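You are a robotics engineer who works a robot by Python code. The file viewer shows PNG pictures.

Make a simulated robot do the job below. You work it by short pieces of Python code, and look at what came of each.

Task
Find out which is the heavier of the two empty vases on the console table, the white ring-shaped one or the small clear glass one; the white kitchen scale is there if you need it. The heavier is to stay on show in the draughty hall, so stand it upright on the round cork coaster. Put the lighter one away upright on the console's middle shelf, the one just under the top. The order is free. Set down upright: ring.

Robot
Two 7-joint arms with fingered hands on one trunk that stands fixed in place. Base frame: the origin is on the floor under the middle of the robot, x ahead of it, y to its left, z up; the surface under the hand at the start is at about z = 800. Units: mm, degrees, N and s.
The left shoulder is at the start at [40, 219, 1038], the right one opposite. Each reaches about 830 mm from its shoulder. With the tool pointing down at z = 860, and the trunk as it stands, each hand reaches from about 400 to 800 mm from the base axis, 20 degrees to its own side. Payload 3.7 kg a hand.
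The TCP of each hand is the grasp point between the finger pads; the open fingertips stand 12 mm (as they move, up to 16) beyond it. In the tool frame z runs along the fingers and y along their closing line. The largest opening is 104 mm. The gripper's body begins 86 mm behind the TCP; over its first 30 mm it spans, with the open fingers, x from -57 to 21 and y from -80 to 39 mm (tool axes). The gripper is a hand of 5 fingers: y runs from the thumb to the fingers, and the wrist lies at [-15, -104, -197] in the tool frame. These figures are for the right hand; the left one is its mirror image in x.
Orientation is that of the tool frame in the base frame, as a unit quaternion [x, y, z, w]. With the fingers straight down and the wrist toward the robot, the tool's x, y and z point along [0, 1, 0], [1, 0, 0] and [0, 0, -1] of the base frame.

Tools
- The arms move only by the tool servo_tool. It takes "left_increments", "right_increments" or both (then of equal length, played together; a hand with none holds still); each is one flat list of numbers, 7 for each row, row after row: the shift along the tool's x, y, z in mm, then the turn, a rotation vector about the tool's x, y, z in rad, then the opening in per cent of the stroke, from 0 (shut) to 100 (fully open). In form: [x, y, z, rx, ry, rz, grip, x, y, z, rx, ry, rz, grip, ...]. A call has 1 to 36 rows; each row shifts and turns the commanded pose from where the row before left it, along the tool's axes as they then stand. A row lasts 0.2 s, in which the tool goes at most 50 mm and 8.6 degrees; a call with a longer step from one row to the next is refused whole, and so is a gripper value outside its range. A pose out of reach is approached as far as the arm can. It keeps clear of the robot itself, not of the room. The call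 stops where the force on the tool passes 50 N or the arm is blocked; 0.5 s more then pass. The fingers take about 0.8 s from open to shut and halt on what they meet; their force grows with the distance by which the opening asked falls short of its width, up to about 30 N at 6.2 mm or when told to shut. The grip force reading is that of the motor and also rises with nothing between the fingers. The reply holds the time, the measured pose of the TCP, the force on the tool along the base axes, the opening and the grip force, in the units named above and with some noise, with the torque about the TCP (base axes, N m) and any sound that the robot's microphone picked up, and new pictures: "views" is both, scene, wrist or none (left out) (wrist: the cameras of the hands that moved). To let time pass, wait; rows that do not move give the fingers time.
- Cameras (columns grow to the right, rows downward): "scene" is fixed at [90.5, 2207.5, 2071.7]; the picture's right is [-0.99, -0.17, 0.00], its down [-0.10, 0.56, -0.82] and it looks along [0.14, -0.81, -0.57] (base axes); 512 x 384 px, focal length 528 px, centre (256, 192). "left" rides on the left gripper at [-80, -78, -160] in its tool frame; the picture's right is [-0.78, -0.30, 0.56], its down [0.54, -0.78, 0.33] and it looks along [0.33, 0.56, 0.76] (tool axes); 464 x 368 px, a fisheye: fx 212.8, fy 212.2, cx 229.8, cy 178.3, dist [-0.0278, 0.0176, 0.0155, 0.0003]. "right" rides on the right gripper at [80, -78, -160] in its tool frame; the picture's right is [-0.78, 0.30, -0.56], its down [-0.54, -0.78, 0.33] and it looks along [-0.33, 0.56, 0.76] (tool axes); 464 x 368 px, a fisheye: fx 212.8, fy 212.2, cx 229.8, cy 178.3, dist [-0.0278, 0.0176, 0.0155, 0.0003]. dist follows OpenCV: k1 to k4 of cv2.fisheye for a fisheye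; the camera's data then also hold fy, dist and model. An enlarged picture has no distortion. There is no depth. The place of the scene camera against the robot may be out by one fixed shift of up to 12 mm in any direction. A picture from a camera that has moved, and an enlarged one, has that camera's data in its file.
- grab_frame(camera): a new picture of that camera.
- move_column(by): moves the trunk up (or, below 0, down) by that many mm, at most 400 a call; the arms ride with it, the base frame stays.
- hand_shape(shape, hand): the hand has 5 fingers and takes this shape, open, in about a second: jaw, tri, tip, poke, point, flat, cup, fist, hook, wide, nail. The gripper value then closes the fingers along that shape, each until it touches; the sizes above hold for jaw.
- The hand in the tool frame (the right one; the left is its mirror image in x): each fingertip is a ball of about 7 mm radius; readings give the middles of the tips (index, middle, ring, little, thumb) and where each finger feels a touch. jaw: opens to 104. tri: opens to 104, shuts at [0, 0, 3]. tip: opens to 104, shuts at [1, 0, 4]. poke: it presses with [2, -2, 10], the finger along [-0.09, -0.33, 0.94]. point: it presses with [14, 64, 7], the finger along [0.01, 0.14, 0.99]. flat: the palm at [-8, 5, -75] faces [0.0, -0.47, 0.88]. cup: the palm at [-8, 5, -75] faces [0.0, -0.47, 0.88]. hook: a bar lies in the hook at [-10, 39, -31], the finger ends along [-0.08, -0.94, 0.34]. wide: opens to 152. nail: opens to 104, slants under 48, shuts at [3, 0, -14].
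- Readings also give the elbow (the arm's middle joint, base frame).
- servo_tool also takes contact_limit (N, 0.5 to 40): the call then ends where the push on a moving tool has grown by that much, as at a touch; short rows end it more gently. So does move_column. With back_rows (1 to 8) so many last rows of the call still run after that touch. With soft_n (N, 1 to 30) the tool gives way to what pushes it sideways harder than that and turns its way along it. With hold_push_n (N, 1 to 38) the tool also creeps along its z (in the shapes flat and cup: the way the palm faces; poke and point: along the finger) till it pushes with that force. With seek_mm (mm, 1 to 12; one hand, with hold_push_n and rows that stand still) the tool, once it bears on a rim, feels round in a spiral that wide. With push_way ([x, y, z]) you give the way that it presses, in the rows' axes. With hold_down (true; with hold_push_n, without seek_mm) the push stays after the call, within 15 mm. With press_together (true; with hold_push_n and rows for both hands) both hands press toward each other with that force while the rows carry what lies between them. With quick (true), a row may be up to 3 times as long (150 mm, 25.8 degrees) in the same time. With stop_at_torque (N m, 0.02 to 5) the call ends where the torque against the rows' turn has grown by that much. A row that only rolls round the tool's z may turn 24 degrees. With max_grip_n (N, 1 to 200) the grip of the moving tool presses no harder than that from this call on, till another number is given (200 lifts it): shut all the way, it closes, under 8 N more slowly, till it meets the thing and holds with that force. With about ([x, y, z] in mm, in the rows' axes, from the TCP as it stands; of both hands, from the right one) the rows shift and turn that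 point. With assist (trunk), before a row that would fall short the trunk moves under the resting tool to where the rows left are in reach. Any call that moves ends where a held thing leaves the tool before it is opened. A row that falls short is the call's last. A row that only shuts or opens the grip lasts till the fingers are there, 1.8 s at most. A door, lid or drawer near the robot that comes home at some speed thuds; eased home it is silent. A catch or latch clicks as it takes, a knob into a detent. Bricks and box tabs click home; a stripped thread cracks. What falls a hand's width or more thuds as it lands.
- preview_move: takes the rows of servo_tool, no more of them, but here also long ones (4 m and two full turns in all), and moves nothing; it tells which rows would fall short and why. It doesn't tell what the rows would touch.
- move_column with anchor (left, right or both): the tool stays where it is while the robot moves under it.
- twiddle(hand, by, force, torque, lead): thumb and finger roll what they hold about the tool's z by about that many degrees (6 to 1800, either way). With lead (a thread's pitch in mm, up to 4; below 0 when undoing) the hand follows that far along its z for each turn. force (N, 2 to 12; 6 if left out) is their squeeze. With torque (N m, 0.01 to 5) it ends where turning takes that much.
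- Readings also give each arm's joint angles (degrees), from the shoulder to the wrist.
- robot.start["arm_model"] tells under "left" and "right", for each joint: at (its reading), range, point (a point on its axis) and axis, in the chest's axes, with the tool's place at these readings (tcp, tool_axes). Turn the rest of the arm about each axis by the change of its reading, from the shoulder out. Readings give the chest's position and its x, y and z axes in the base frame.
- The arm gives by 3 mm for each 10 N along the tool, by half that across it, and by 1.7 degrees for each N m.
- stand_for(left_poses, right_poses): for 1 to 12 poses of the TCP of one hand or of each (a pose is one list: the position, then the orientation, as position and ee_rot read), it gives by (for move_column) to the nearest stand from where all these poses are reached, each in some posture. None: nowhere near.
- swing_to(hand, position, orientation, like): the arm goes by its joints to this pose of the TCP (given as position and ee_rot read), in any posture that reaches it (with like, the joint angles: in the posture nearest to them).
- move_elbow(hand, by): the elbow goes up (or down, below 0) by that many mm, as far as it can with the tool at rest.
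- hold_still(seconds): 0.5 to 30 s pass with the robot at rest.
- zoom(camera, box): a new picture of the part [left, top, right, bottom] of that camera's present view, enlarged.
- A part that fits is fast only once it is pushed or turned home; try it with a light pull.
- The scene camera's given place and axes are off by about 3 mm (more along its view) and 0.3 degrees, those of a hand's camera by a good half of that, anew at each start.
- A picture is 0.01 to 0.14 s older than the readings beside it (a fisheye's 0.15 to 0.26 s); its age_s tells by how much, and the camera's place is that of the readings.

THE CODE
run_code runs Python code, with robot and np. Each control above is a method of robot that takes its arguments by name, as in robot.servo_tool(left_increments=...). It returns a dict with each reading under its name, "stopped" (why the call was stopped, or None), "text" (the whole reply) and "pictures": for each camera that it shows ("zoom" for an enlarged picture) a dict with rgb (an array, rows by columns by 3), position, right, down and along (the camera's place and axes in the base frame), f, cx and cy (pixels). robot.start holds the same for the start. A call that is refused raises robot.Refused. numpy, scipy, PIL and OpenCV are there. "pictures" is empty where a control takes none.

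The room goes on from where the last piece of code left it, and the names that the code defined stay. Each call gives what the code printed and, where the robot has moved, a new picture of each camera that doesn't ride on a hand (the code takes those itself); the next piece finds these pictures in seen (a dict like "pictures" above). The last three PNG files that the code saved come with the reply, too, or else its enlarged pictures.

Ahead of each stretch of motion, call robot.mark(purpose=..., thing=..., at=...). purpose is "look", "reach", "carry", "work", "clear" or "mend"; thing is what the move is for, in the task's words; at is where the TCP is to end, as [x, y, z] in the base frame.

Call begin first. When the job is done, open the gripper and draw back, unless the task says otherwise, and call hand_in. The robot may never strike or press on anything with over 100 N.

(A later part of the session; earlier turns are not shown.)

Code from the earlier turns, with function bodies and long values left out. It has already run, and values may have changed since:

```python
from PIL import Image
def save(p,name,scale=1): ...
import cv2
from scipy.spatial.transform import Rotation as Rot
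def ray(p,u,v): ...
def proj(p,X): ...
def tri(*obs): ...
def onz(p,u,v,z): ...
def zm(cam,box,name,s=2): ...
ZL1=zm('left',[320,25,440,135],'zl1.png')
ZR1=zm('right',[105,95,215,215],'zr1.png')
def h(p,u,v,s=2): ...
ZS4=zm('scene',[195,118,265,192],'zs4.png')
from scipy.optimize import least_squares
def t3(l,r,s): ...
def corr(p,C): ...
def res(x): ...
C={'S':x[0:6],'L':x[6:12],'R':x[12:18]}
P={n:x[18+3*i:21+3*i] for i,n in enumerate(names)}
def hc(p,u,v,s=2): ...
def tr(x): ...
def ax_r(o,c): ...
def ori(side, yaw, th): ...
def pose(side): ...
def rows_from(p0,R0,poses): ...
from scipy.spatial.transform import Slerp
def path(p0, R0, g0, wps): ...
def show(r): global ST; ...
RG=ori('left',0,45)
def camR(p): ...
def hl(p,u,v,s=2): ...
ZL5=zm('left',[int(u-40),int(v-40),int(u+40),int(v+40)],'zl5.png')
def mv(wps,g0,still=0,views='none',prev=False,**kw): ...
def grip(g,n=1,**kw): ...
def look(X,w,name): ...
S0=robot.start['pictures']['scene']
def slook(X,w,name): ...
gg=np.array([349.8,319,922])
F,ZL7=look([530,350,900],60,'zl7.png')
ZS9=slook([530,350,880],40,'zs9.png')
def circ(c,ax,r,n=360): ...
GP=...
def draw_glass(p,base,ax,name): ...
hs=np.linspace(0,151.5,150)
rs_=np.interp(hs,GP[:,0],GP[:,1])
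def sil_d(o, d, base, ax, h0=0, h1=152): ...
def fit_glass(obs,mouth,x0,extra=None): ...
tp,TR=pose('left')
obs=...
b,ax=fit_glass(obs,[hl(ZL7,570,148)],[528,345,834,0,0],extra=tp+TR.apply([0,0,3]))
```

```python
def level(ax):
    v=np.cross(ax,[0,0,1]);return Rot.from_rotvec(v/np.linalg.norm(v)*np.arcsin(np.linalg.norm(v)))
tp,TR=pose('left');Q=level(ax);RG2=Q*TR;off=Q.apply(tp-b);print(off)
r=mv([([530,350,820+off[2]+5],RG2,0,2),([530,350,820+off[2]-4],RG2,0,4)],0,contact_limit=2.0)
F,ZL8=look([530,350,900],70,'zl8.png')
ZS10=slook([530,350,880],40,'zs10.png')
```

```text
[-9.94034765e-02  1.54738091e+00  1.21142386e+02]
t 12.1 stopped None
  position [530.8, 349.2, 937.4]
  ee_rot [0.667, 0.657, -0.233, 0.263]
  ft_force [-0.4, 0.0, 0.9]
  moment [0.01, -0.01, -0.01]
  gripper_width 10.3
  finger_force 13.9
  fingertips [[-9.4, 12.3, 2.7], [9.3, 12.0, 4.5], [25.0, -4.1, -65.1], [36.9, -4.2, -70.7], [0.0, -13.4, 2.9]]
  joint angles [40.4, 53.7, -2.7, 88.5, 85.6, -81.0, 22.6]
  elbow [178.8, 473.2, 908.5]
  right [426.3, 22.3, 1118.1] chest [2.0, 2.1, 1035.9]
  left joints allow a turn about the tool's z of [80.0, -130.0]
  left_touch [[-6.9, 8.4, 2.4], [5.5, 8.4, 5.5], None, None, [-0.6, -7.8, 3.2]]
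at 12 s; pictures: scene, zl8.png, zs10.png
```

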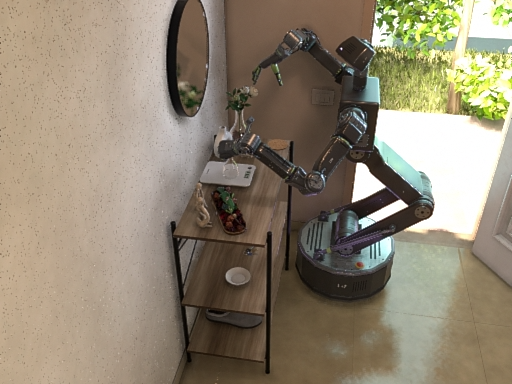

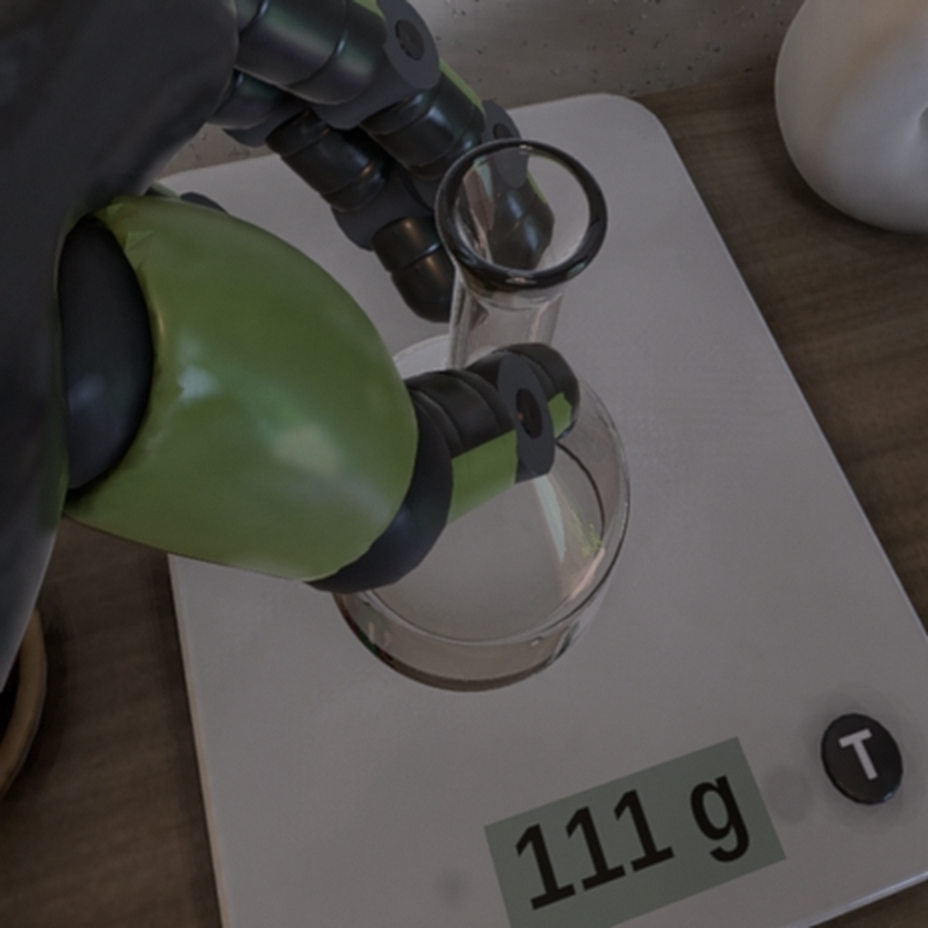

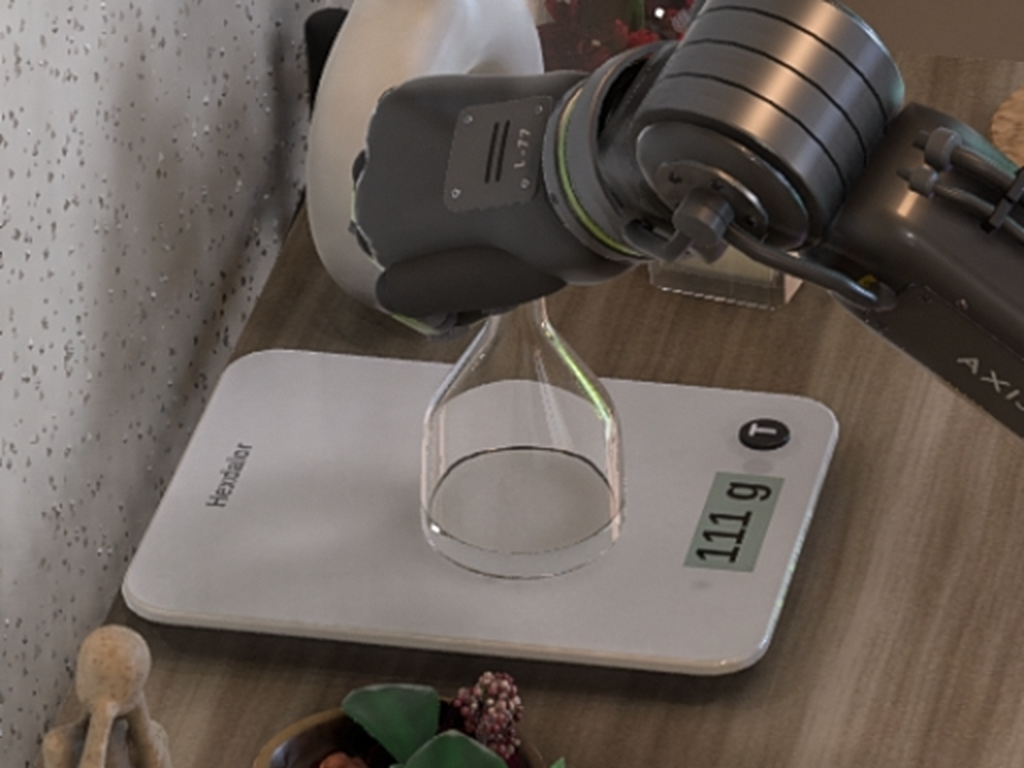

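```python
RR_=ori('left',-10,52);zr=RR_.apply([0,0,1]);gr=np.array([607,161,939.]);prer=gr-50*zr
tp,TR=pose('left')
robot.mark(purpose='clear',thing='small clear glass vase on the scale',at=[531,372,990])
r=mv([(tp,TR,20,1),(tp,TR,52,2)],10)
robot.mark(purpose='reach',thing='white ring-shaped vase',at=gr.tolist())
Rm=Slerp([0,1],Rot.concatenate([TR,RR_]))
wps=[([531,364,965],Rm(.1),56,2),([545,355,1015],Rm(.35),60,2),([590,265,1018],Rm(.8),62,3),(prer,RR_,62,4)]
mv(wps,52,prev=True)
r=mv(wps,52)
ZS11=slook([530,330,880],40,'zs11.png')
F,ZL9=look([607,160,915],60,'zl9.png');save(F,'l2.png',2)
```

```text
t 14.3 stopped None
  position [528.5, 349.0, 937.0]
  ee_rot [0.666, 0.657, -0.233, 0.263]
  ft_force [0.0, -0.8, 0.0]
  moment [-0.03, -0.01, 0.03]
  gripper_width 52.8
  finger_force 0.0
  fingertips [[-8.9, 34.0, 3.8], [8.2, 33.8, 4.4], [25.0, -6.6, -54.1], [36.3, -8.1, -62.2], [-0.3, -34.4, 3.0]]
  joint angles [40.1, 53.7, -2.6, 88.7, 85.6, -80.9, 22.6]
  elbow [178.8, 473.2, 908.5]
  right [426.3, 22.3, 1118.1] chest [1.9, 2.1, 1035.9]
  left joints allow a turn about the tool's z of [80.0, -130.0]
  left_mean force [0.17, -0.14, 0.22]
every row is in reach
left fingertips at the last pose, as now bent (base frame): [[645.0, 176.0, 981.0], [647.0, 189.0, 970.0], [615.0, 245.0, 1006.0], [617.0, 258.0, 1005.0], [578.0, 196.0, 976.0]]
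t 16.9 stopped None
  position [613.5, 189.6, 978.2]
  ee_rot [0.723, 0.607, -0.251, 0.212]
  ft_force [-0.1, 0.2, 0.6]
  moment [0.01, -0.01, 0.02]
  gripper_width 63.3
  finger_force 0.0
  fingertips [[-8.9, 39.3, 4.2], [8.0, 38.8, 4.0], [25.0, -6.6, -54.1], [36.3, -8.1, -62.2], [0.3, -40.1, 2.2]]
  joint angles [67.4, 31.9, -23.8, 73.6, 73.7, -85.0, 25.7]
  elbow [301.2, 379.2, 948.5]
  right [426.4, 22.2, 1118.1] chest [2.5, 0.7, 1035.9]
  left joints allow a turn about the tool's z of [60.0, -100.0]
at 17 s; pictures: scene, zs11.png, zl9.png, l2.png
```

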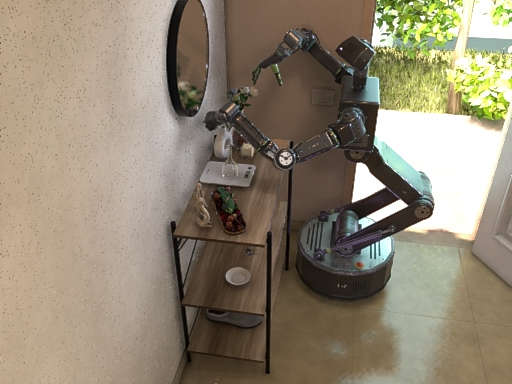

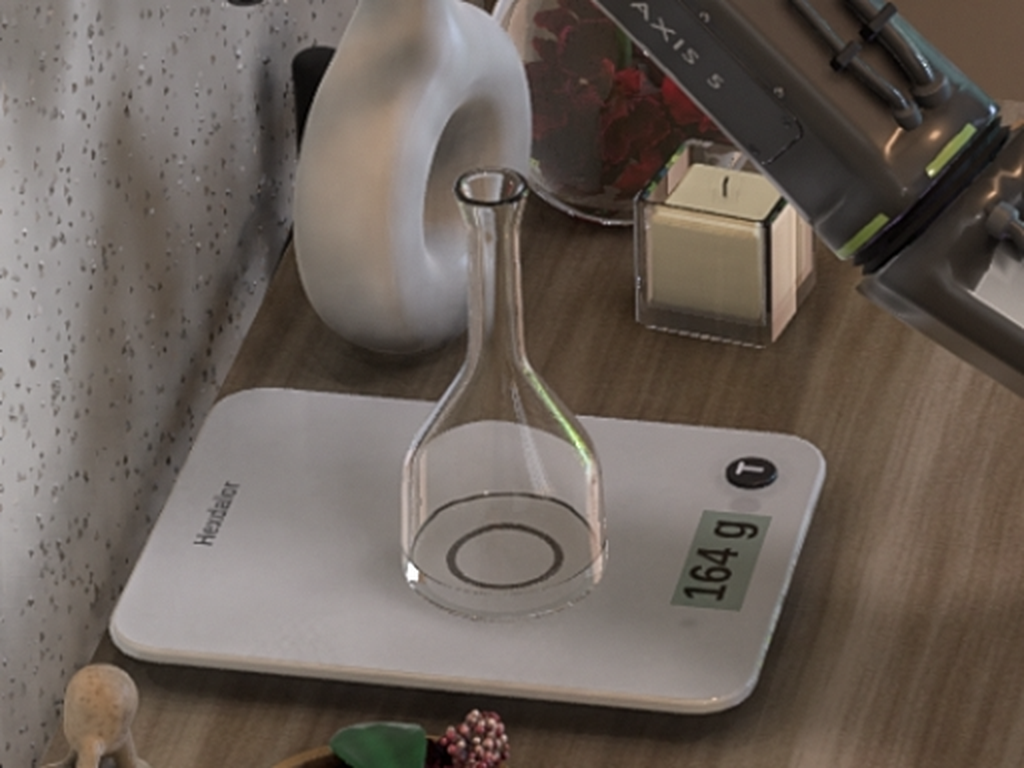

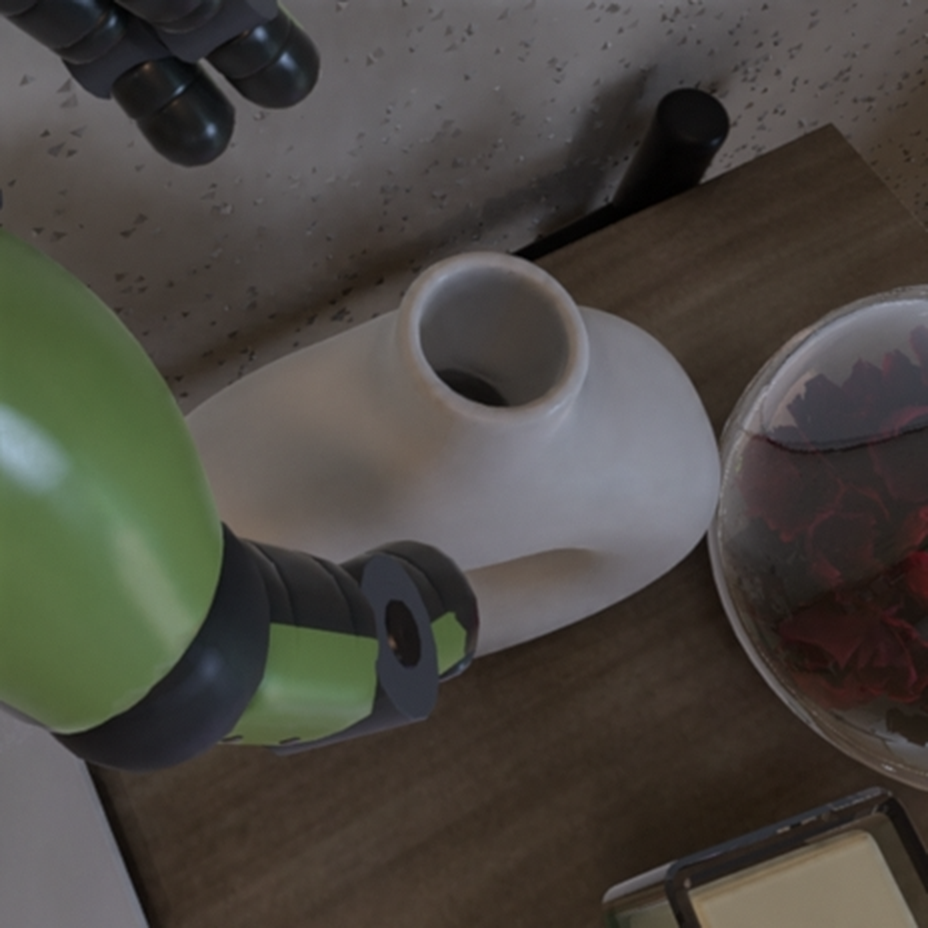

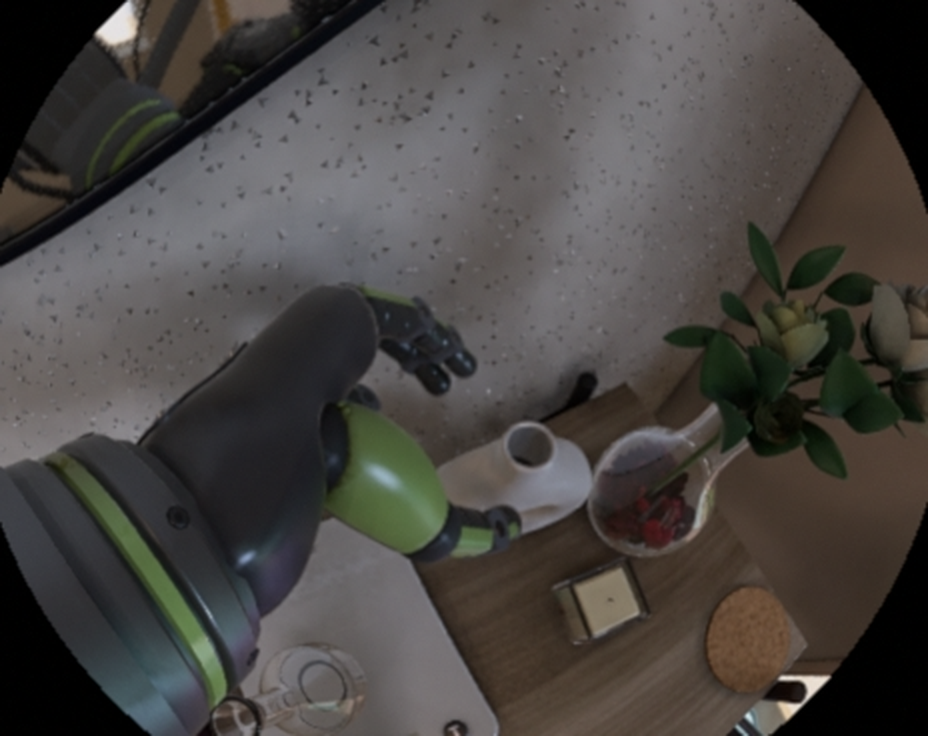

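```python
print(onz(*hl(ZL9,494,336),950),tri(hl(ZL9,494,336),hl(ZL5,554,237),hl(ZL1,287,616),hc(ZS4,435,97),hc(ZR1,455,197)))
print(tri(hl(ZL9,494,336),hl(ZL5,554,237)),tri(hl(ZL9,494,336),hc(ZS4,435,97)))
print([onz(*hl(ZL9,*uv),949) for uv in[(398,325),(589,345),(480,252),(505,426)]])
print('glass on scale',onz(*hc(ZS11,492,186),970),onz(*hc(ZS11,504,555),828))
print('coaster',onz(*hl(F,749,640),806))
print('flowervase',[onz(*hl(ZL9,*uv),850) for uv in[(710,530),(745,390),(770,690),(900,780),(900,288)]])
print('ring',[onz(*hl(ZL9,*uv),865) for uv in[(719,480),(680,370),(680,565)]])
tp,TR=pose('left')
for nm,uv,ft in(('index',(283,72),[-8.9,39.3,4.2]),('middle',(194,140),[8.0,38.8,4.0])):
    X=tp+TR.apply(ft);print(nm,X.round(1),proj(hl(ZL9,0,0)[0],X)*2+.5)
```

```text
[605.7 157.8 950. ] (array([606.8, 158.5, 949. ]), [1.3, 3.4, 1.2, 1.1, 2.1])
(array([607.4, 156. , 944.8]), [0.3, 0.3]) (array([606.8, 157.5, 949.3]), [0.9, 0.9])
[array([614.4, 170.3, 949. ]), array([598. , 144.5, 949. ]), array([619.7, 151.4, 949. ]), array([592.7, 163.9, 949. ])]
glass on scale [534.2 346.9 970. ] [534.1 348.3 828. ]
coaster [375.7  20.2 806. ]
flowervase [array([576.3,  99.2, 850. ]), array([598.5,  71.5, 850. ]), array([544.8, 108.3, 850. ]), array([520. ,  95.6, 850. ]), array([602.4,  19.7, 850. ])]
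ring [array([582.3,  97.8, 865. ]), array([606. ,  90.1, 865. ]), array([571.9, 116.2, 865. ])]
index [650.6 173.4 980.5] [287.46399465  50.81138407]
middle [652.4 186.6 970.2] [204.34875272 109.51346024]
at 17 s; pictures: none, as the robot has not moved
```

```python
gr=np.array([607,160,938.])
r=mv([(gr,RR_,56,4)],62,still=6)
base_f=r['left_mean force']
r=grip(0,max_grip_n=20)
F,ZL10=look([607,160,915],60,'zl10.png')
ZS12=slook([580,250,880],45,'zs12.png')
```

```text
t 19.0 stopped None
  position [607.2, 160.3, 939.1]
  ee_rot [0.727, 0.605, -0.25, 0.208]
  ft_force [-1.3, -0.2, 0.1]
  moment [0.02, -0.04, -0.01]
  gripper_width 57.9
  finger_force 0.1
  fingertips [[-8.3, 35.4, 3.8], [9.3, 36.2, 3.7], [25.0, -6.6, -54.1], [37.2, -7.7, -61.1], [0.2, -37.2, 3.3]]
  joint angles [61.6, 30.6, -24.9, 78.8, 71.4, -81.3, 27.9]
  elbow [294.9, 375.1, 920.8]
  right [426.3, 22.3, 1118.1] chest [2.3, 0.7, 1035.9]
  left joints allow a turn about the tool's z of [70.0, -110.0]
  left_mean force [0.18, -0.12, -0.24]
t 21.1 stopped None
  position [607.1, 160.2, 938.9]
  ee_rot [0.727, 0.605, -0.25, 0.208]
  ft_force [0.0, -0.2, -0.7]
  moment [0.02, -0.03, 0.0]
  gripper_width 21.9
  finger_force 13.9
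  fingertips [[-10.2, 16.3, 4.1], [9.6, 18.6, 4.4], [24.7, -7.0, -61.6], [36.6, -8.2, -66.9], [-0.5, -20.7, 3.6]]
  joint angles [61.6, 30.6, -24.9, 78.9, 71.4, -81.2, 27.9]
  elbow [290.2, 373.7, 920.6]
  right [426.3, 22.3, 1118.1] chest [2.3, 0.7, 1035.9]
  left joints allow a turn about the tool's z of [70.0, -110.0]
  left_mean force [0.11, 0.02, 0.24]
  left_touch [[-8.3, 13.0, 2.8], [7.0, 15.3, 7.3], None, None, [0.9, -16.4, 1.9]]
at 21 s; pictures: scene, zl10.png, zs12.png
```

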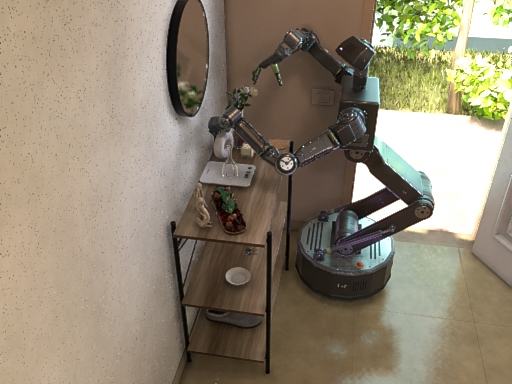

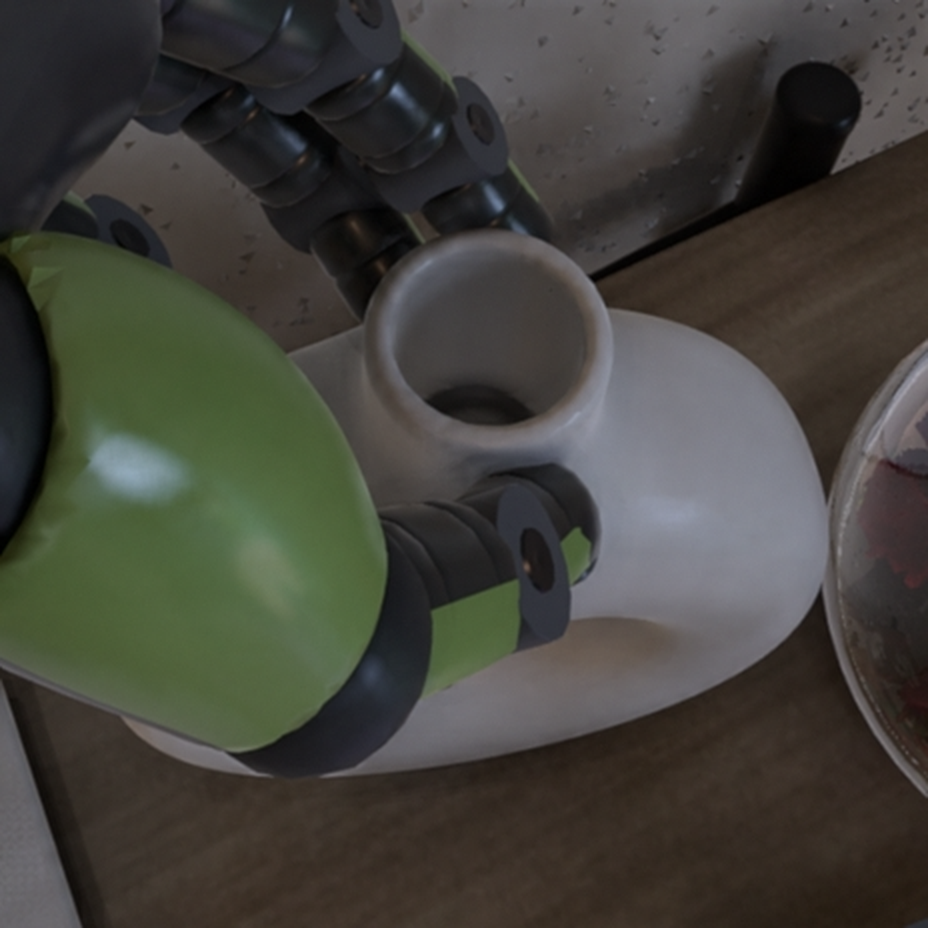

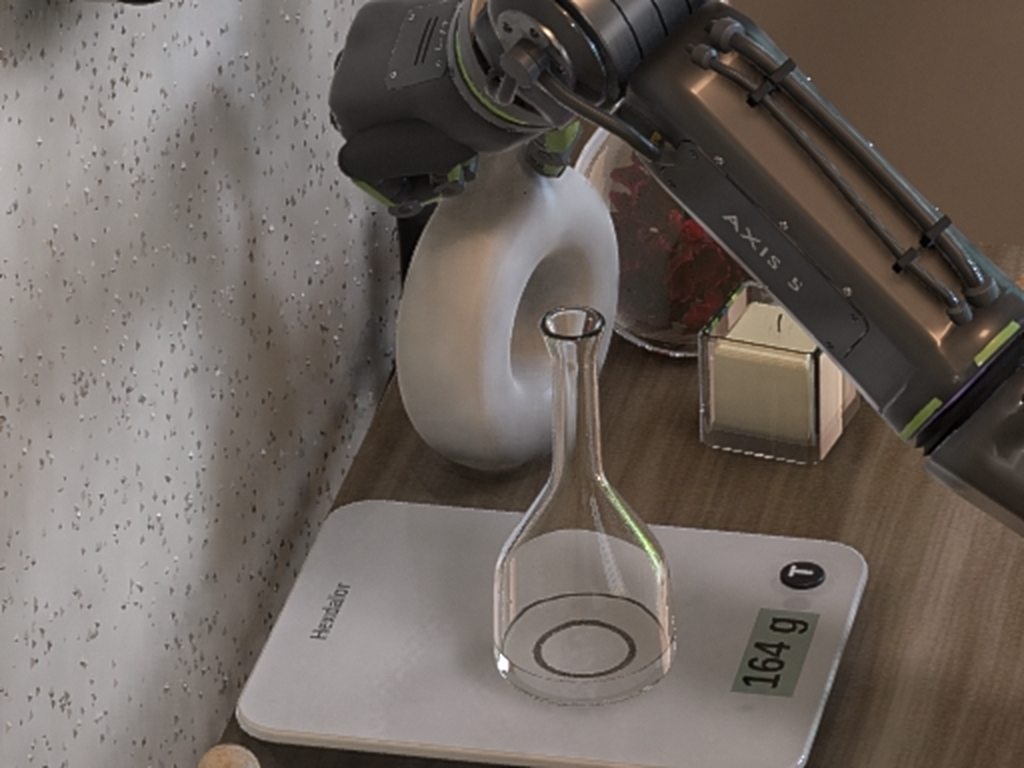

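```python
robot.mark(purpose='carry',thing='white ring-shaped vase, lifted to feel its weight',at=[607,182,980])
r=mv([([608,164,950],RR_,0,2),([607,182,980],RR_,0,3)],0)
r=robot.hold_still(seconds=2);show(r)
F,ZL11=look([607,182,945],65,'zl11.png')
ZS13=slook([600,200,910],40,'zs13.png')
Fr=robot.grab_frame(camera='right')['pictures']['right'];u,v=proj(Fr,[607,182,910]);ZR5=zm('right',[int(u-40),int(v-40),int(u+40),int(v+40)],'zr5.png');ZR5['cam']='R'
```

```text
t 22.9 stopped None
  position [605.3, 183.3, 980.5]
  ee_rot [0.724, 0.609, -0.249, 0.208]
  ft_force [-0.1, 1.0, -2.8]
  moment [0.01, -0.06, 0.01]
  gripper_width 21.4
  finger_force 19.9
  fingertips [[-8.8, 16.0, 3.4], [10.1, 17.5, 4.1], [25.1, -4.4, -66.5], [37.5, -6.6, -70.9], [-0.5, -20.7, 3.6]]
  joint angles [66.9, 31.8, -23.8, 76.2, 73.1, -85.6, 27.8]
  elbow [299.1, 377.4, 946.3]
  right [426.5, 22.3, 1118.0] chest [2.6, 0.9, 1035.9]
  left joints allow a turn about the tool's z of [70.0, -100.0]
  left_touch [[-7.8, 12.2, 2.6], [7.2, 13.7, 8.1], None, None, [1.1, -15.8, 2.0]]
t 24.9 stopped None
  position [605.3, 183.2, 980.4]
  ee_rot [0.724, 0.609, -0.249, 0.208]
  ft_force [-0.3, -0.4, -1.9]
  moment [0.03, 0.0, -0.04]
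  gripper_width 21.4
  finger_force 19.6
  fingertips [[-8.8, 16.0, 3.4], [10.1, 17.5, 4.1], [25.1, -4.4, -66.5], [37.5, -6.6, -70.9], [-0.5, -20.7, 3.6]]
  joint angles [66.9, 31.8, -23.8, 76.2, 73.1, -85.6, 27.8]
  elbow [299.8, 377.4, 944.6]
  right [426.4, 22.3, 1118.0] chest [2.6, 0.9, 1035.9]
  left_mean force [0.02, -0.09, -2.33]
  left_touch [[-7.8, 12.4, 3.4], [8.4, 14.3, 7.7], None, None, [0.4, -16.1, 2.9]]
zr5.png (464, 464, 3) {'position': array([ 348.9,  102.4, 1276.2]), 'right': array([ 0.2966, -0.7753,  0.5576]), 'down': array([-0.7779, -0.5349, -0.3299]), 'along': array([ 0.554 , -0.3359, -0.7618]), 'f': 848.3, 'cx': 680.0, 'cy': 531.0, 'age_s': 0.199}
at 25 s; pictures: scene, zl11.png, zs13.png, zr5.png
```

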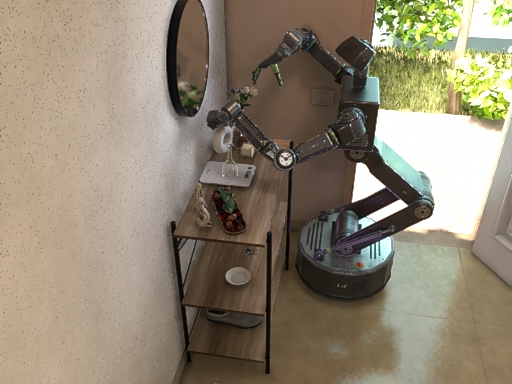

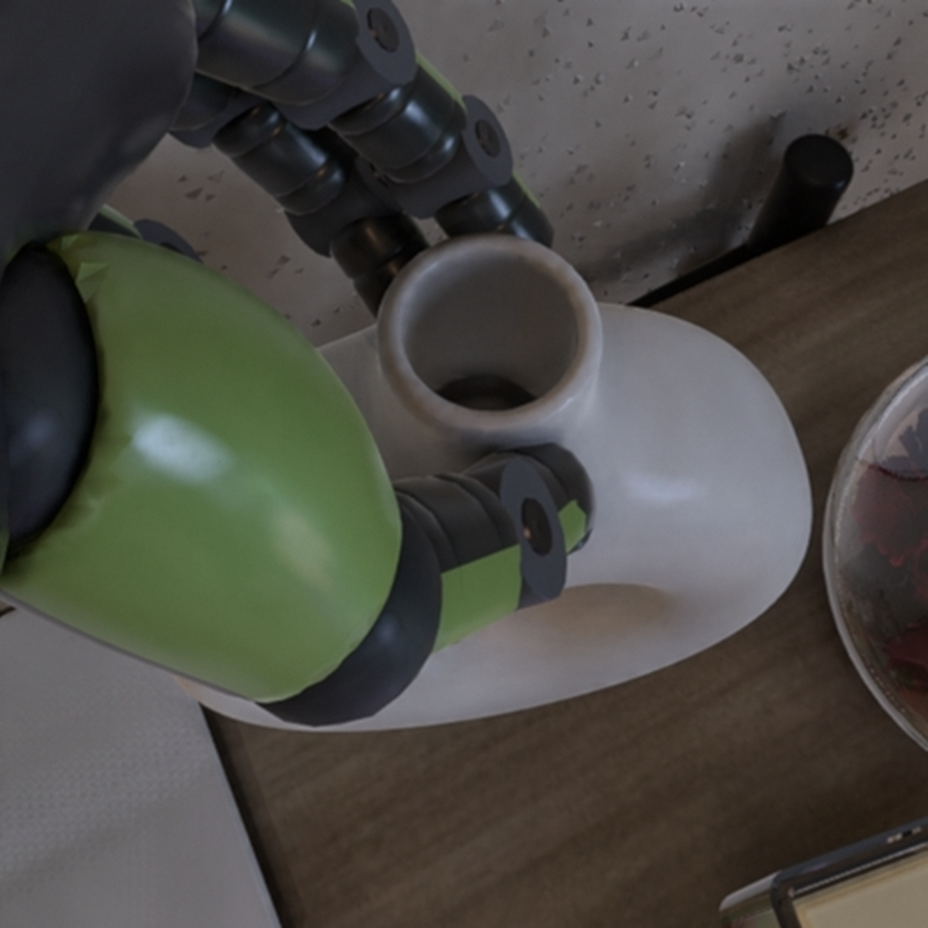

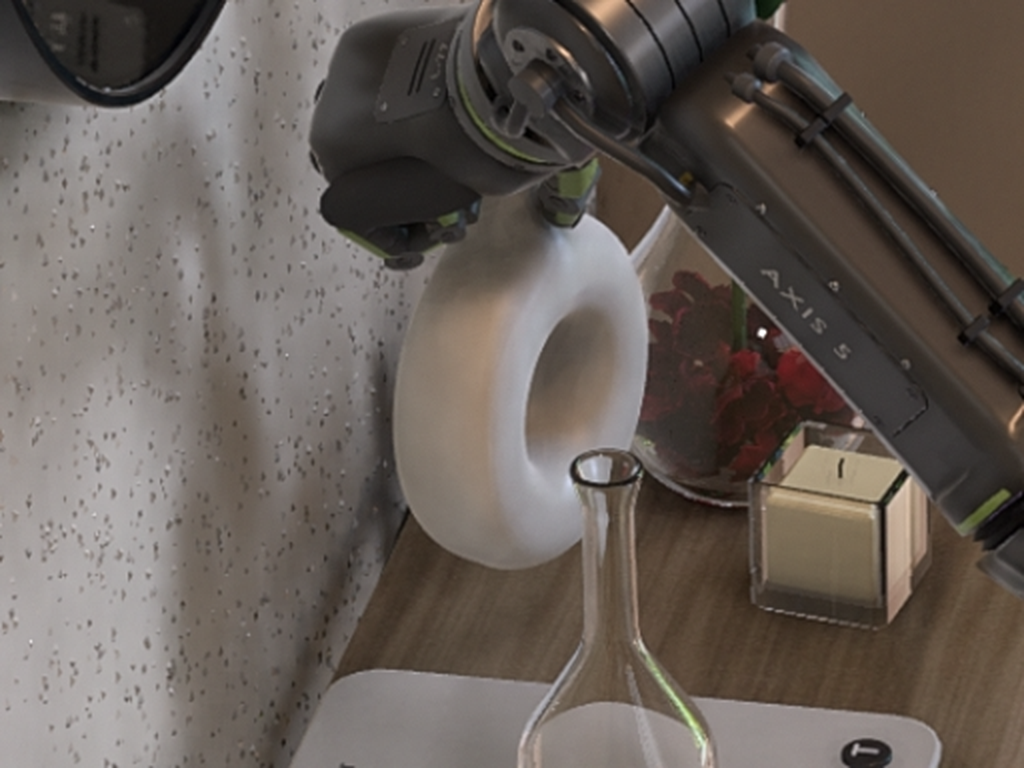

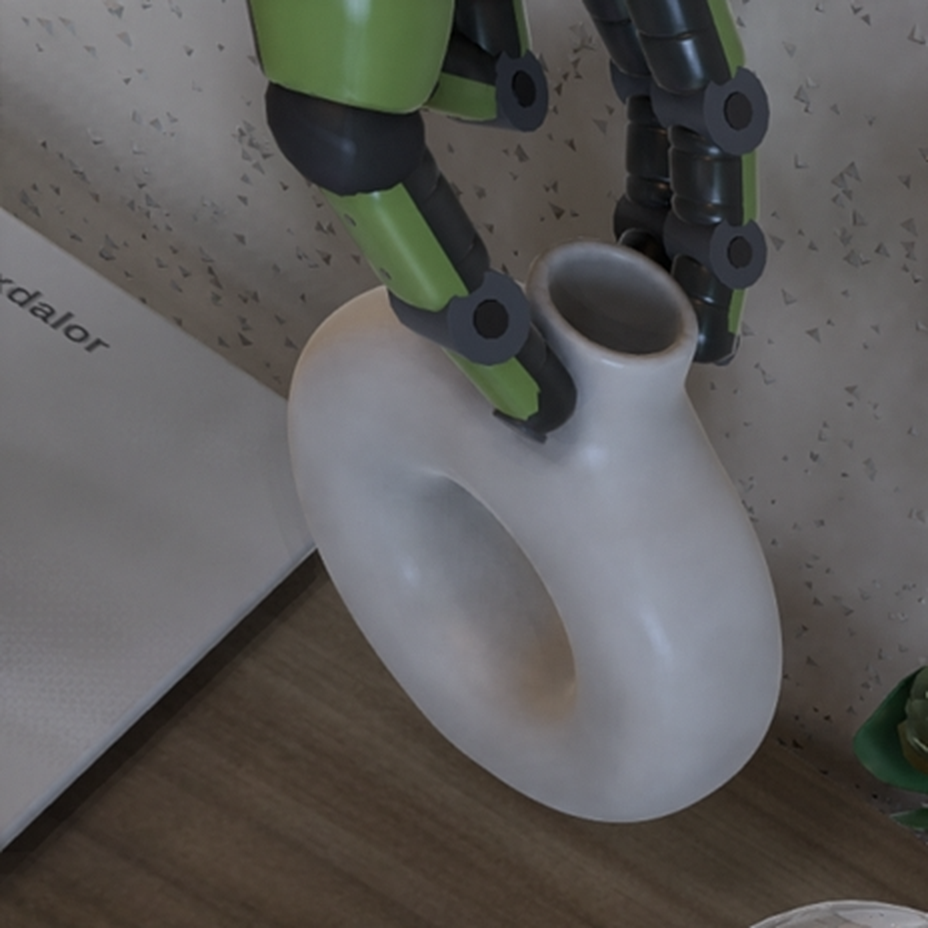

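```python
def ring_d(o,d,c,M,sh):
    R,ra,rb,sx=sh;t=(c-o)@d+np.linspace(-100,100,801);X=(o+np.outer(t,d)-c)@M
    rho=np.hypot(X[:,1]/sx,X[:,2]);return ((np.sqrt(((rho-R)/ra)**2+(X[:,0]/rb)**2)-1)*ra).min()
rest=[hc(ZR1,*uv) for uv in [(197,265),(205,222),(235,185),(566,420),(556,475),(520,518),(460,540),(400,530),(340,497),(280,440),(230,365),(205,310)]]
rest+=[hc(ZS4,*uv) for uv in [(346,310),(352,250),(355,365),(385,405),(480,405),(515,350),(535,280),(537,215)]]
rest+=[hl(ZL5,*uv) for uv in [(137,610),(150,535),(200,445),(150,690),(210,785),(520,808),(620,735),(675,650),(694,550),(680,465),(308,635),(370,565),(445,540),(370,661),(480,617)]]
rest+=[hl(ZL9,*uv) for uv in[(719,480),(680,370),(680,565),(560,628)]]
rr=[ray(*o) for o in rest]
def f(x):
    M=Rot.from_rotvec([0,0,x[3]]).as_matrix();return [ring_d(o,d,x[:3],M,x[4:8]) for o,d in rr]
s=least_squares(f,[605,159,861,-.3,46,19,19,1],x_scale=[1,1,1,.02,1,1,1,.02],loss='soft_l1');print(s.x.round(2),np.degrees(s.x[3]),s.fun.round(1));SH=s.x[4:8];c_rest=s.x[:3]
def fit_ring(obs,mouth,x0):
    rr=[ray(*o) for o in obs];mm=[ray(*o) for o in mouth];H=949-c_rest[2]
    def f(x):
        M=(Rot.from_rotvec([x[4],x[5],0])*Rot.from_rotvec([0,0,x[3]])).as_matrix();r=[ring_d(o,d,x[:3],M,SH) for o,d in rr]
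        for o,d in mm:
            e=x[:3]+H*M[:,2]-o;r+=list(1.5*(e-d*(e@d)))
        return r
    s=least_squares(f,x0,x_scale=[1,1,1,.02,.02,.02],loss='soft_l1');x=s.x
    ax=Rot.from_rotvec([x[4],x[5],0]).apply([0,0,1]);print('c',x[:3].round(1),'yaw',np.degrees(x[3]).round(1),'lean xy',np.degrees(ax[:2]).round(1),np.round(s.fun,1));return x[:3],ax,x[3]
fit_ring(rest,[hl(ZL9,494,336),hl(ZL5,554,237),hc(ZS4,435,97),hc(ZR1,455,197)],[605,159,861,-.3,0,0])
obs=[hl(ZL11,*uv) for uv in[(811,510),(790,425),(740,355),(785,590),(700,652),(550,703),(400,727),(300,730),(215,712)]]
obs+=[hc(ZS13,*uv) for uv in[(393,420),(400,350),(403,495),(440,548),(505,569),(560,555),(645,385),(647,310),(526,420),(545,345)]]
obs+=[hc(ZR5,*uv) for uv in[(288,420),(300,352),(303,510),(360,625),(440,728),(540,800),(620,823),(700,803),(765,735),(782,655),(770,580),(520,535),(565,625)]]
cR,axR,yawR=fit_ring(obs,[hl(ZL11,491,333),hc(ZR5,613,302)],[603,180,903,-.3,0,0])
```

```text
[ 6.0643e+02  1.5810e+02  8.5784e+02 -2.3000e-01  4.2860e+01  1.8890e+01
  2.3250e+01  1.0500e+00] -13.416277624668306 [ 0.1  1.2  2.   0.4 -1.  -2.2 -1.6 -0.9 -0.5 -0.8 -1.5 -0.8  0.6  1.8
 -0.3 -1.1  0.7 -0.7 -0.8 -0.3 -0.7 -0.6  0.1 -0.1  2.5  3.   1.7  0.5
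 -0.3  0.6 -0.3  2.3  1.4 -1.4 -0.1  0.5  0.5  0.5 -0.2]
c [606.4 158.2 858.2] yaw -13.4 lean xy [0.1 0.1] [ 0.   1.1  1.8  0.3 -1.  -2.1 -1.5 -0.8 -0.4 -0.7 -1.5 -0.8  0.5  1.7
 -0.3 -1.   0.8 -0.6 -0.8 -0.3 -0.7 -0.7 -0.1 -0.   2.7  3.1  1.8  0.6
 -0.3  0.4 -0.5  2.5  1.7 -1.5 -0.2  0.4  0.4  0.5 -0.2  1.1  1.1 -0.1
  2.5 -0.1  4.7 -1.3  0.1 -0.8 -1.6 -2.2 -1.6]
c [602.6 180.1 898.7] yaw -17.6 lean xy [1.3 1.9] [-0.1 -0.6  0.7  0.3  0.3  0.7  0.6  0.8  1.   0.4  2.1  0.1  0.1  0.
  0.9 -1.2 -0.2 -4.5 -5.8 -0.8  0.2 -0.9 -1.  -0.5 -0.8 -0.4 -0.8  0.4
  1.7  2.2 -3.1 -3.   2.2 -0.5  1.   0.   0.2  0.1]
at 25 s; pictures: none, as the robot has not moved
```

```python
tp,TR=pose('left');Q=level(axR);RC=Q*TR;offR=Q.apply(tp-cR);print(offR)
CO=np.array([373.,20.5]);tgt=np.r_[CO+offR[:2],806+58+offR[2]];print(tgt)
Rm=Slerp([0,1],Rot.concatenate([TR,RC]))
wps=[([575,195,1012],Rm(.3),0,2),([500,195,1022],Rm(.6),0,3),([415,160,1012],RC,0,3),([379,75,988],RC,0,3),(tgt+[0,0,16],RC,0,4)]
mv(wps,0,prev=True)
robot.mark(purpose='carry',thing='white ring-shaped vase (heavier) onto the cork coaster',at=tgt.round().tolist())
r=mv(wps,0,still=6)
F,ZL12=look(tgt-[0,0,50],70,'zl12.png')
ZS14=slook(tgt-[0,0,70],40,'zs14.png')
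Fr=robot.grab_frame(camera='right')['pictures']['right'];u,v=proj(Fr,tgt-[0,0,60]);ZR6=zm('right',[int(u-50),int(v-50),int(u+50),int(v+50)],'zr6.png');ZR6['cam']='R'
```

```text
[ 0.83085035  0.32145296 81.75072745]
[373.83085035  20.82145296 945.75072745]
every row is in reach
left fingertips at the last pose, as now bent (base frame): [[389.0, 8.0, 962.0], [394.0, 23.0, 951.0], [380.0, 79.0, 999.0], [381.0, 92.0, 996.0], [354.0, 22.0, 957.0]]
t 29.3 stopped None
  position [374.0, 19.5, 961.0]
  ee_rot [0.729, 0.612, -0.232, 0.202]
  ft_force [0.3, 0.0, -2.6]
  moment [0.03, -0.03, -0.01]
  gripper_width 20.2
  finger_force 19.4
  fingertips [[-8.8, 16.0, 3.4], [8.3, 15.5, 3.6], [25.1, -4.4, -66.5], [37.5, -6.6, -70.9], [-0.7, -20.9, 3.6]]
  joint angles [57.9, 30.6, -35.0, 136.0, 61.4, -94.3, 80.9]
  elbow [284.0, 369.7, 904.4]
  right [426.4, 21.9, 1118.0] chest [3.4, 1.1, 1038.4]
  left joints allow a turn about the tool's z of [190.0, -70.0]
  left_mean force [-0.11, -0.04, -2.37]
  left_touch [[-6.7, 12.0, 3.1], [6.0, 13.7, 8.1], None, None, [-0.1, -17.4, 2.2]]
zr6.png (464, 464, 3) {'position': array([ 348.9,  101.9, 1276.2]), 'right': array([ 0.2966, -0.7755,  0.5573]), 'down': array([-0.778 , -0.5346, -0.3301]), 'along': array([ 0.554 , -0.3357, -0.7619]), 'f': 645.6, 'cx': 563.6, 'cy': -107.9, 'age_s': 0.201}
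at 29 s; pictures: scene, zl12.png, zs14.png, zr6.png
```

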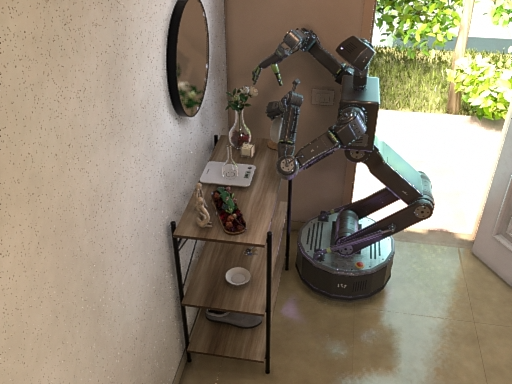

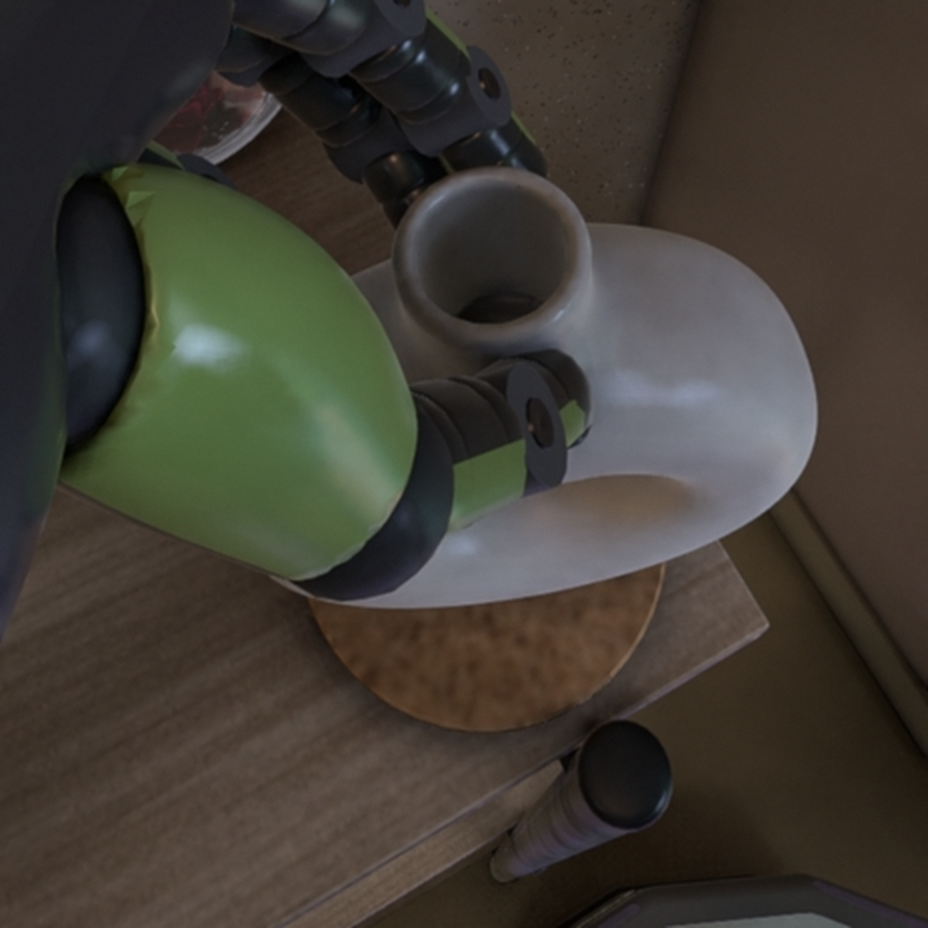

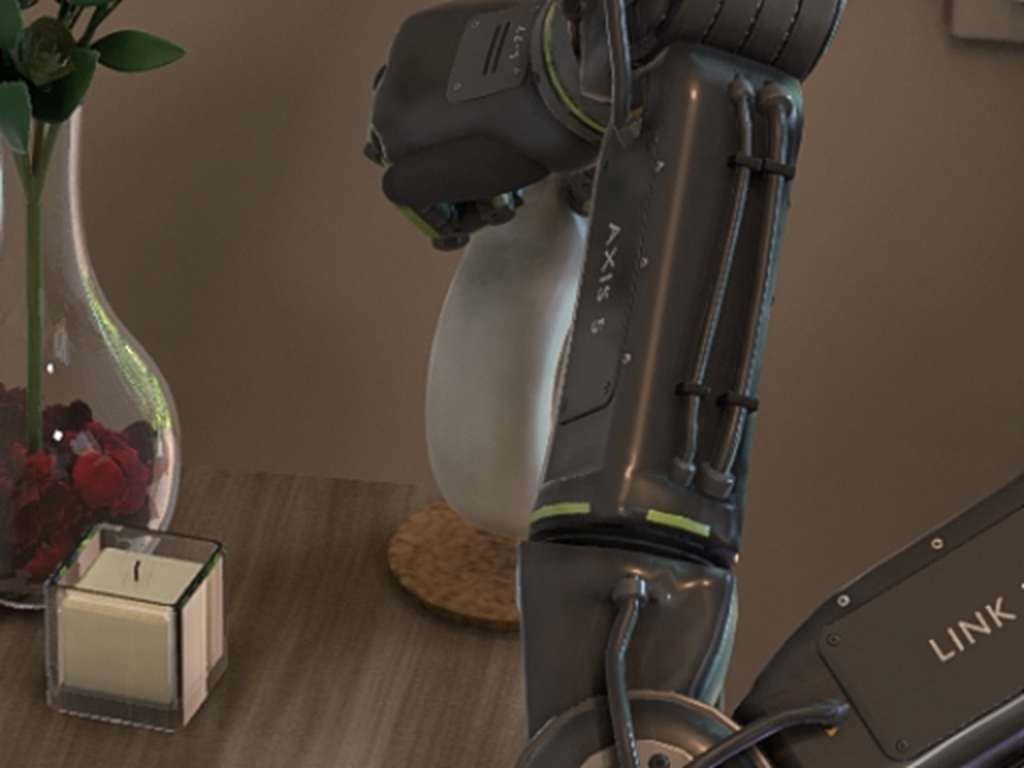

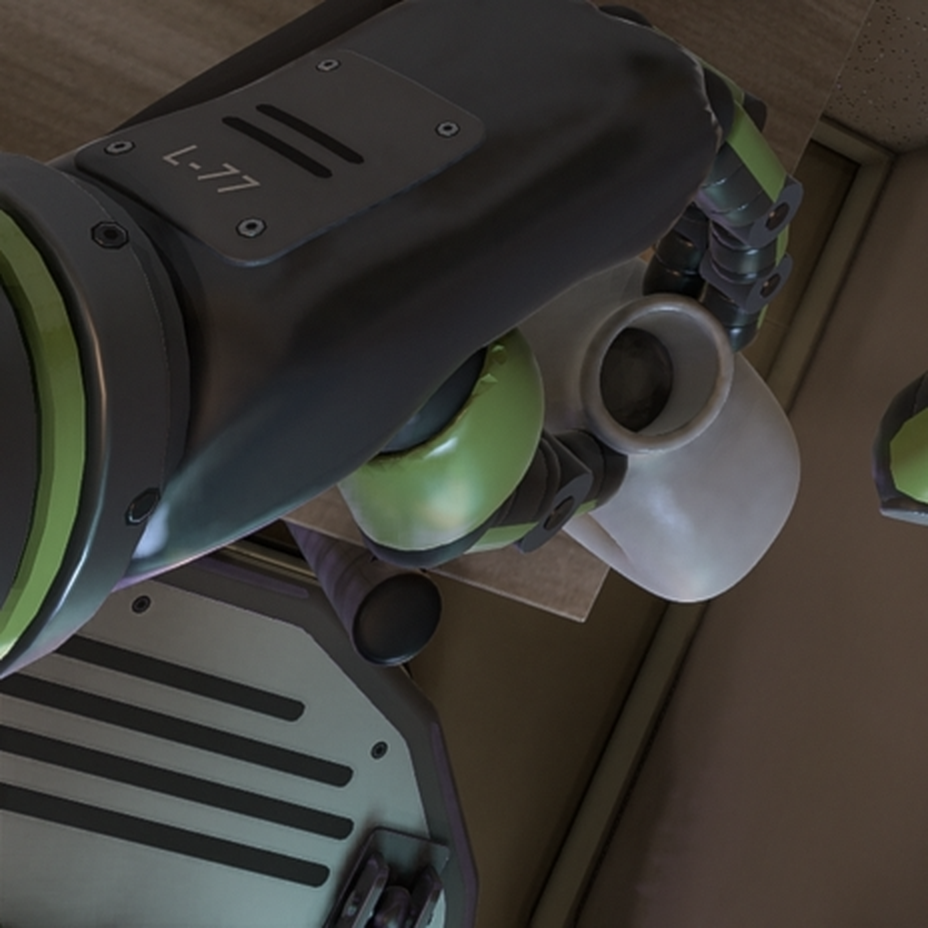

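```python
obs=[hl(ZL12,*uv) for uv in[(817,410),(797,330),(750,268),(680,234),(795,485),(720,540),(600,580),(480,603),(380,608),(310,596)]]
obs+=[hc(ZS14,*uv) for uv in[(426,410),(433,340),(431,465),(455,512),(500,535)]]
obs+=[hc(ZR6,*uv) for uv in[(800,470),(780,405),(775,545),(735,587),(685,602),(630,582),(580,545)]]
cR,axR,yawR=fit_ring(obs,[hl(ZL12,493,254),hc(ZR6,657,374)],[373,20,880,-.3,0,0])
pts=np.array([onz(*hl(ZL12,*uv),806) for uv in[(310,602),(340,662),(400,712),(485,732),(570,712),(635,648),(664,570)]])
s=least_squares(lambda x:np.hypot(*(pts[:,:2]-x[:2]).T)-x[2],[372,20,50]);print(s.x,s.fun)
print(onz(*hl(ZL12,769,626),801))
```

```text
c [368.8  11.9 881.3] yaw -17.4 lean xy [2.1 5.2] [-0.6 -0.8  0.6  1.3  0.5  0.8  0.7  0.7  0.5  0.2  0.5  1.8  0.4  0.5
 -0.4  0.6  0.7  0.1  0.3 -0.1 -0.2 -0.2  0.8 -0.2  0.4  0.1  0.   0. ]
[372.016858    18.08077571  49.55313143] [-0.17143564  0.22220159  0.10595868 -0.29113927  0.18122614 -0.1039796
  0.0571681 ]
[316.1 -37.6 801. ]
at 29 s; pictures: none, as the robot has not moved
```

```python
tp,TR=pose('left');Q=level(axR);RC=Q*TR;offR=Q.apply(tp-cR);print(offR)
CO=np.array([372.3,19.3]);tgt=np.r_[CO+offR[:2],806+58+offR[2]];print(tgt)
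r=mv([(tgt+[0,0,6],RC,0,3),(tgt-[0,0,6],RC,0,5)],0,contact_limit=3.0)
F,ZL13=look(tgt-[0,0,50],70,'zl13.png')
ZS15=slook(tgt-[0,0,70],40,'zs15.png')
Fr=robot.grab_frame(camera='right')['pictures']['right'];u,v=proj(Fr,tgt-[0,0,60]);ZR7=zm('right',[int(u-50),int(v-50),int(u+50),int(v+50)],'zr7.png');ZR7['cam']='R'
```

```text
[ 2.27546964  0.39641818 80.23520933]
[374.57546964  19.69641818 944.23520933]
t 31.1 stopped stopped in row 6 (left hand): the force on the tool changed by as much as was asked; the commanded pose now lies on the row's line, as far along as the tool got
  position [377.0, 19.7, 945.5]
  ee_rot [0.742, 0.617, -0.189, 0.182]
  ft_force [0.3, -0.5, -2.2]
  moment [0.0, -0.01, 0.01]
  gripper_width 21.2
  finger_force 20.1
  fingertips [[-7.6, 16.1, 4.1], [10.3, 16.9, 3.2], [25.1, -4.4, -66.5], [37.5, -6.6, -70.9], [-0.7, -20.9, 3.6]]
  joint angles [59.5, 30.1, -39.3, 136.6, 57.8, -96.7, 79.7]
  elbow [289.6, 367.7, 905.7]
  right [426.5, 21.9, 1117.9] chest [3.4, 1.1, 1038.4]
  left joints allow a turn about the tool's z of [180.0, -60.0]
  stopped in row 6 (left hand) the force on the tool changed by as much as was asked; the commanded pose now lies on the row's line, as far along as the tool got
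  left_touch [[-6.9, 11.3, 3.0], [7.8, 13.3, 7.5], None, None, [0.2, -17.4, 2.2]]
zr7.png (464, 464, 3) {'position': array([ 349.3,  101.8, 1276. ]), 'right': array([ 0.2968, -0.7752,  0.5577]), 'down': array([-0.7771, -0.5354, -0.3307]), 'along': array([ 0.555 , -0.3353, -0.7613]), 'f': 645.6, 'cx': 563.6, 'cy': -107.9, 'age_s': 0.185}
at 31 s; pictures: scene, zl13.png, zs15.png, zr7.png
```

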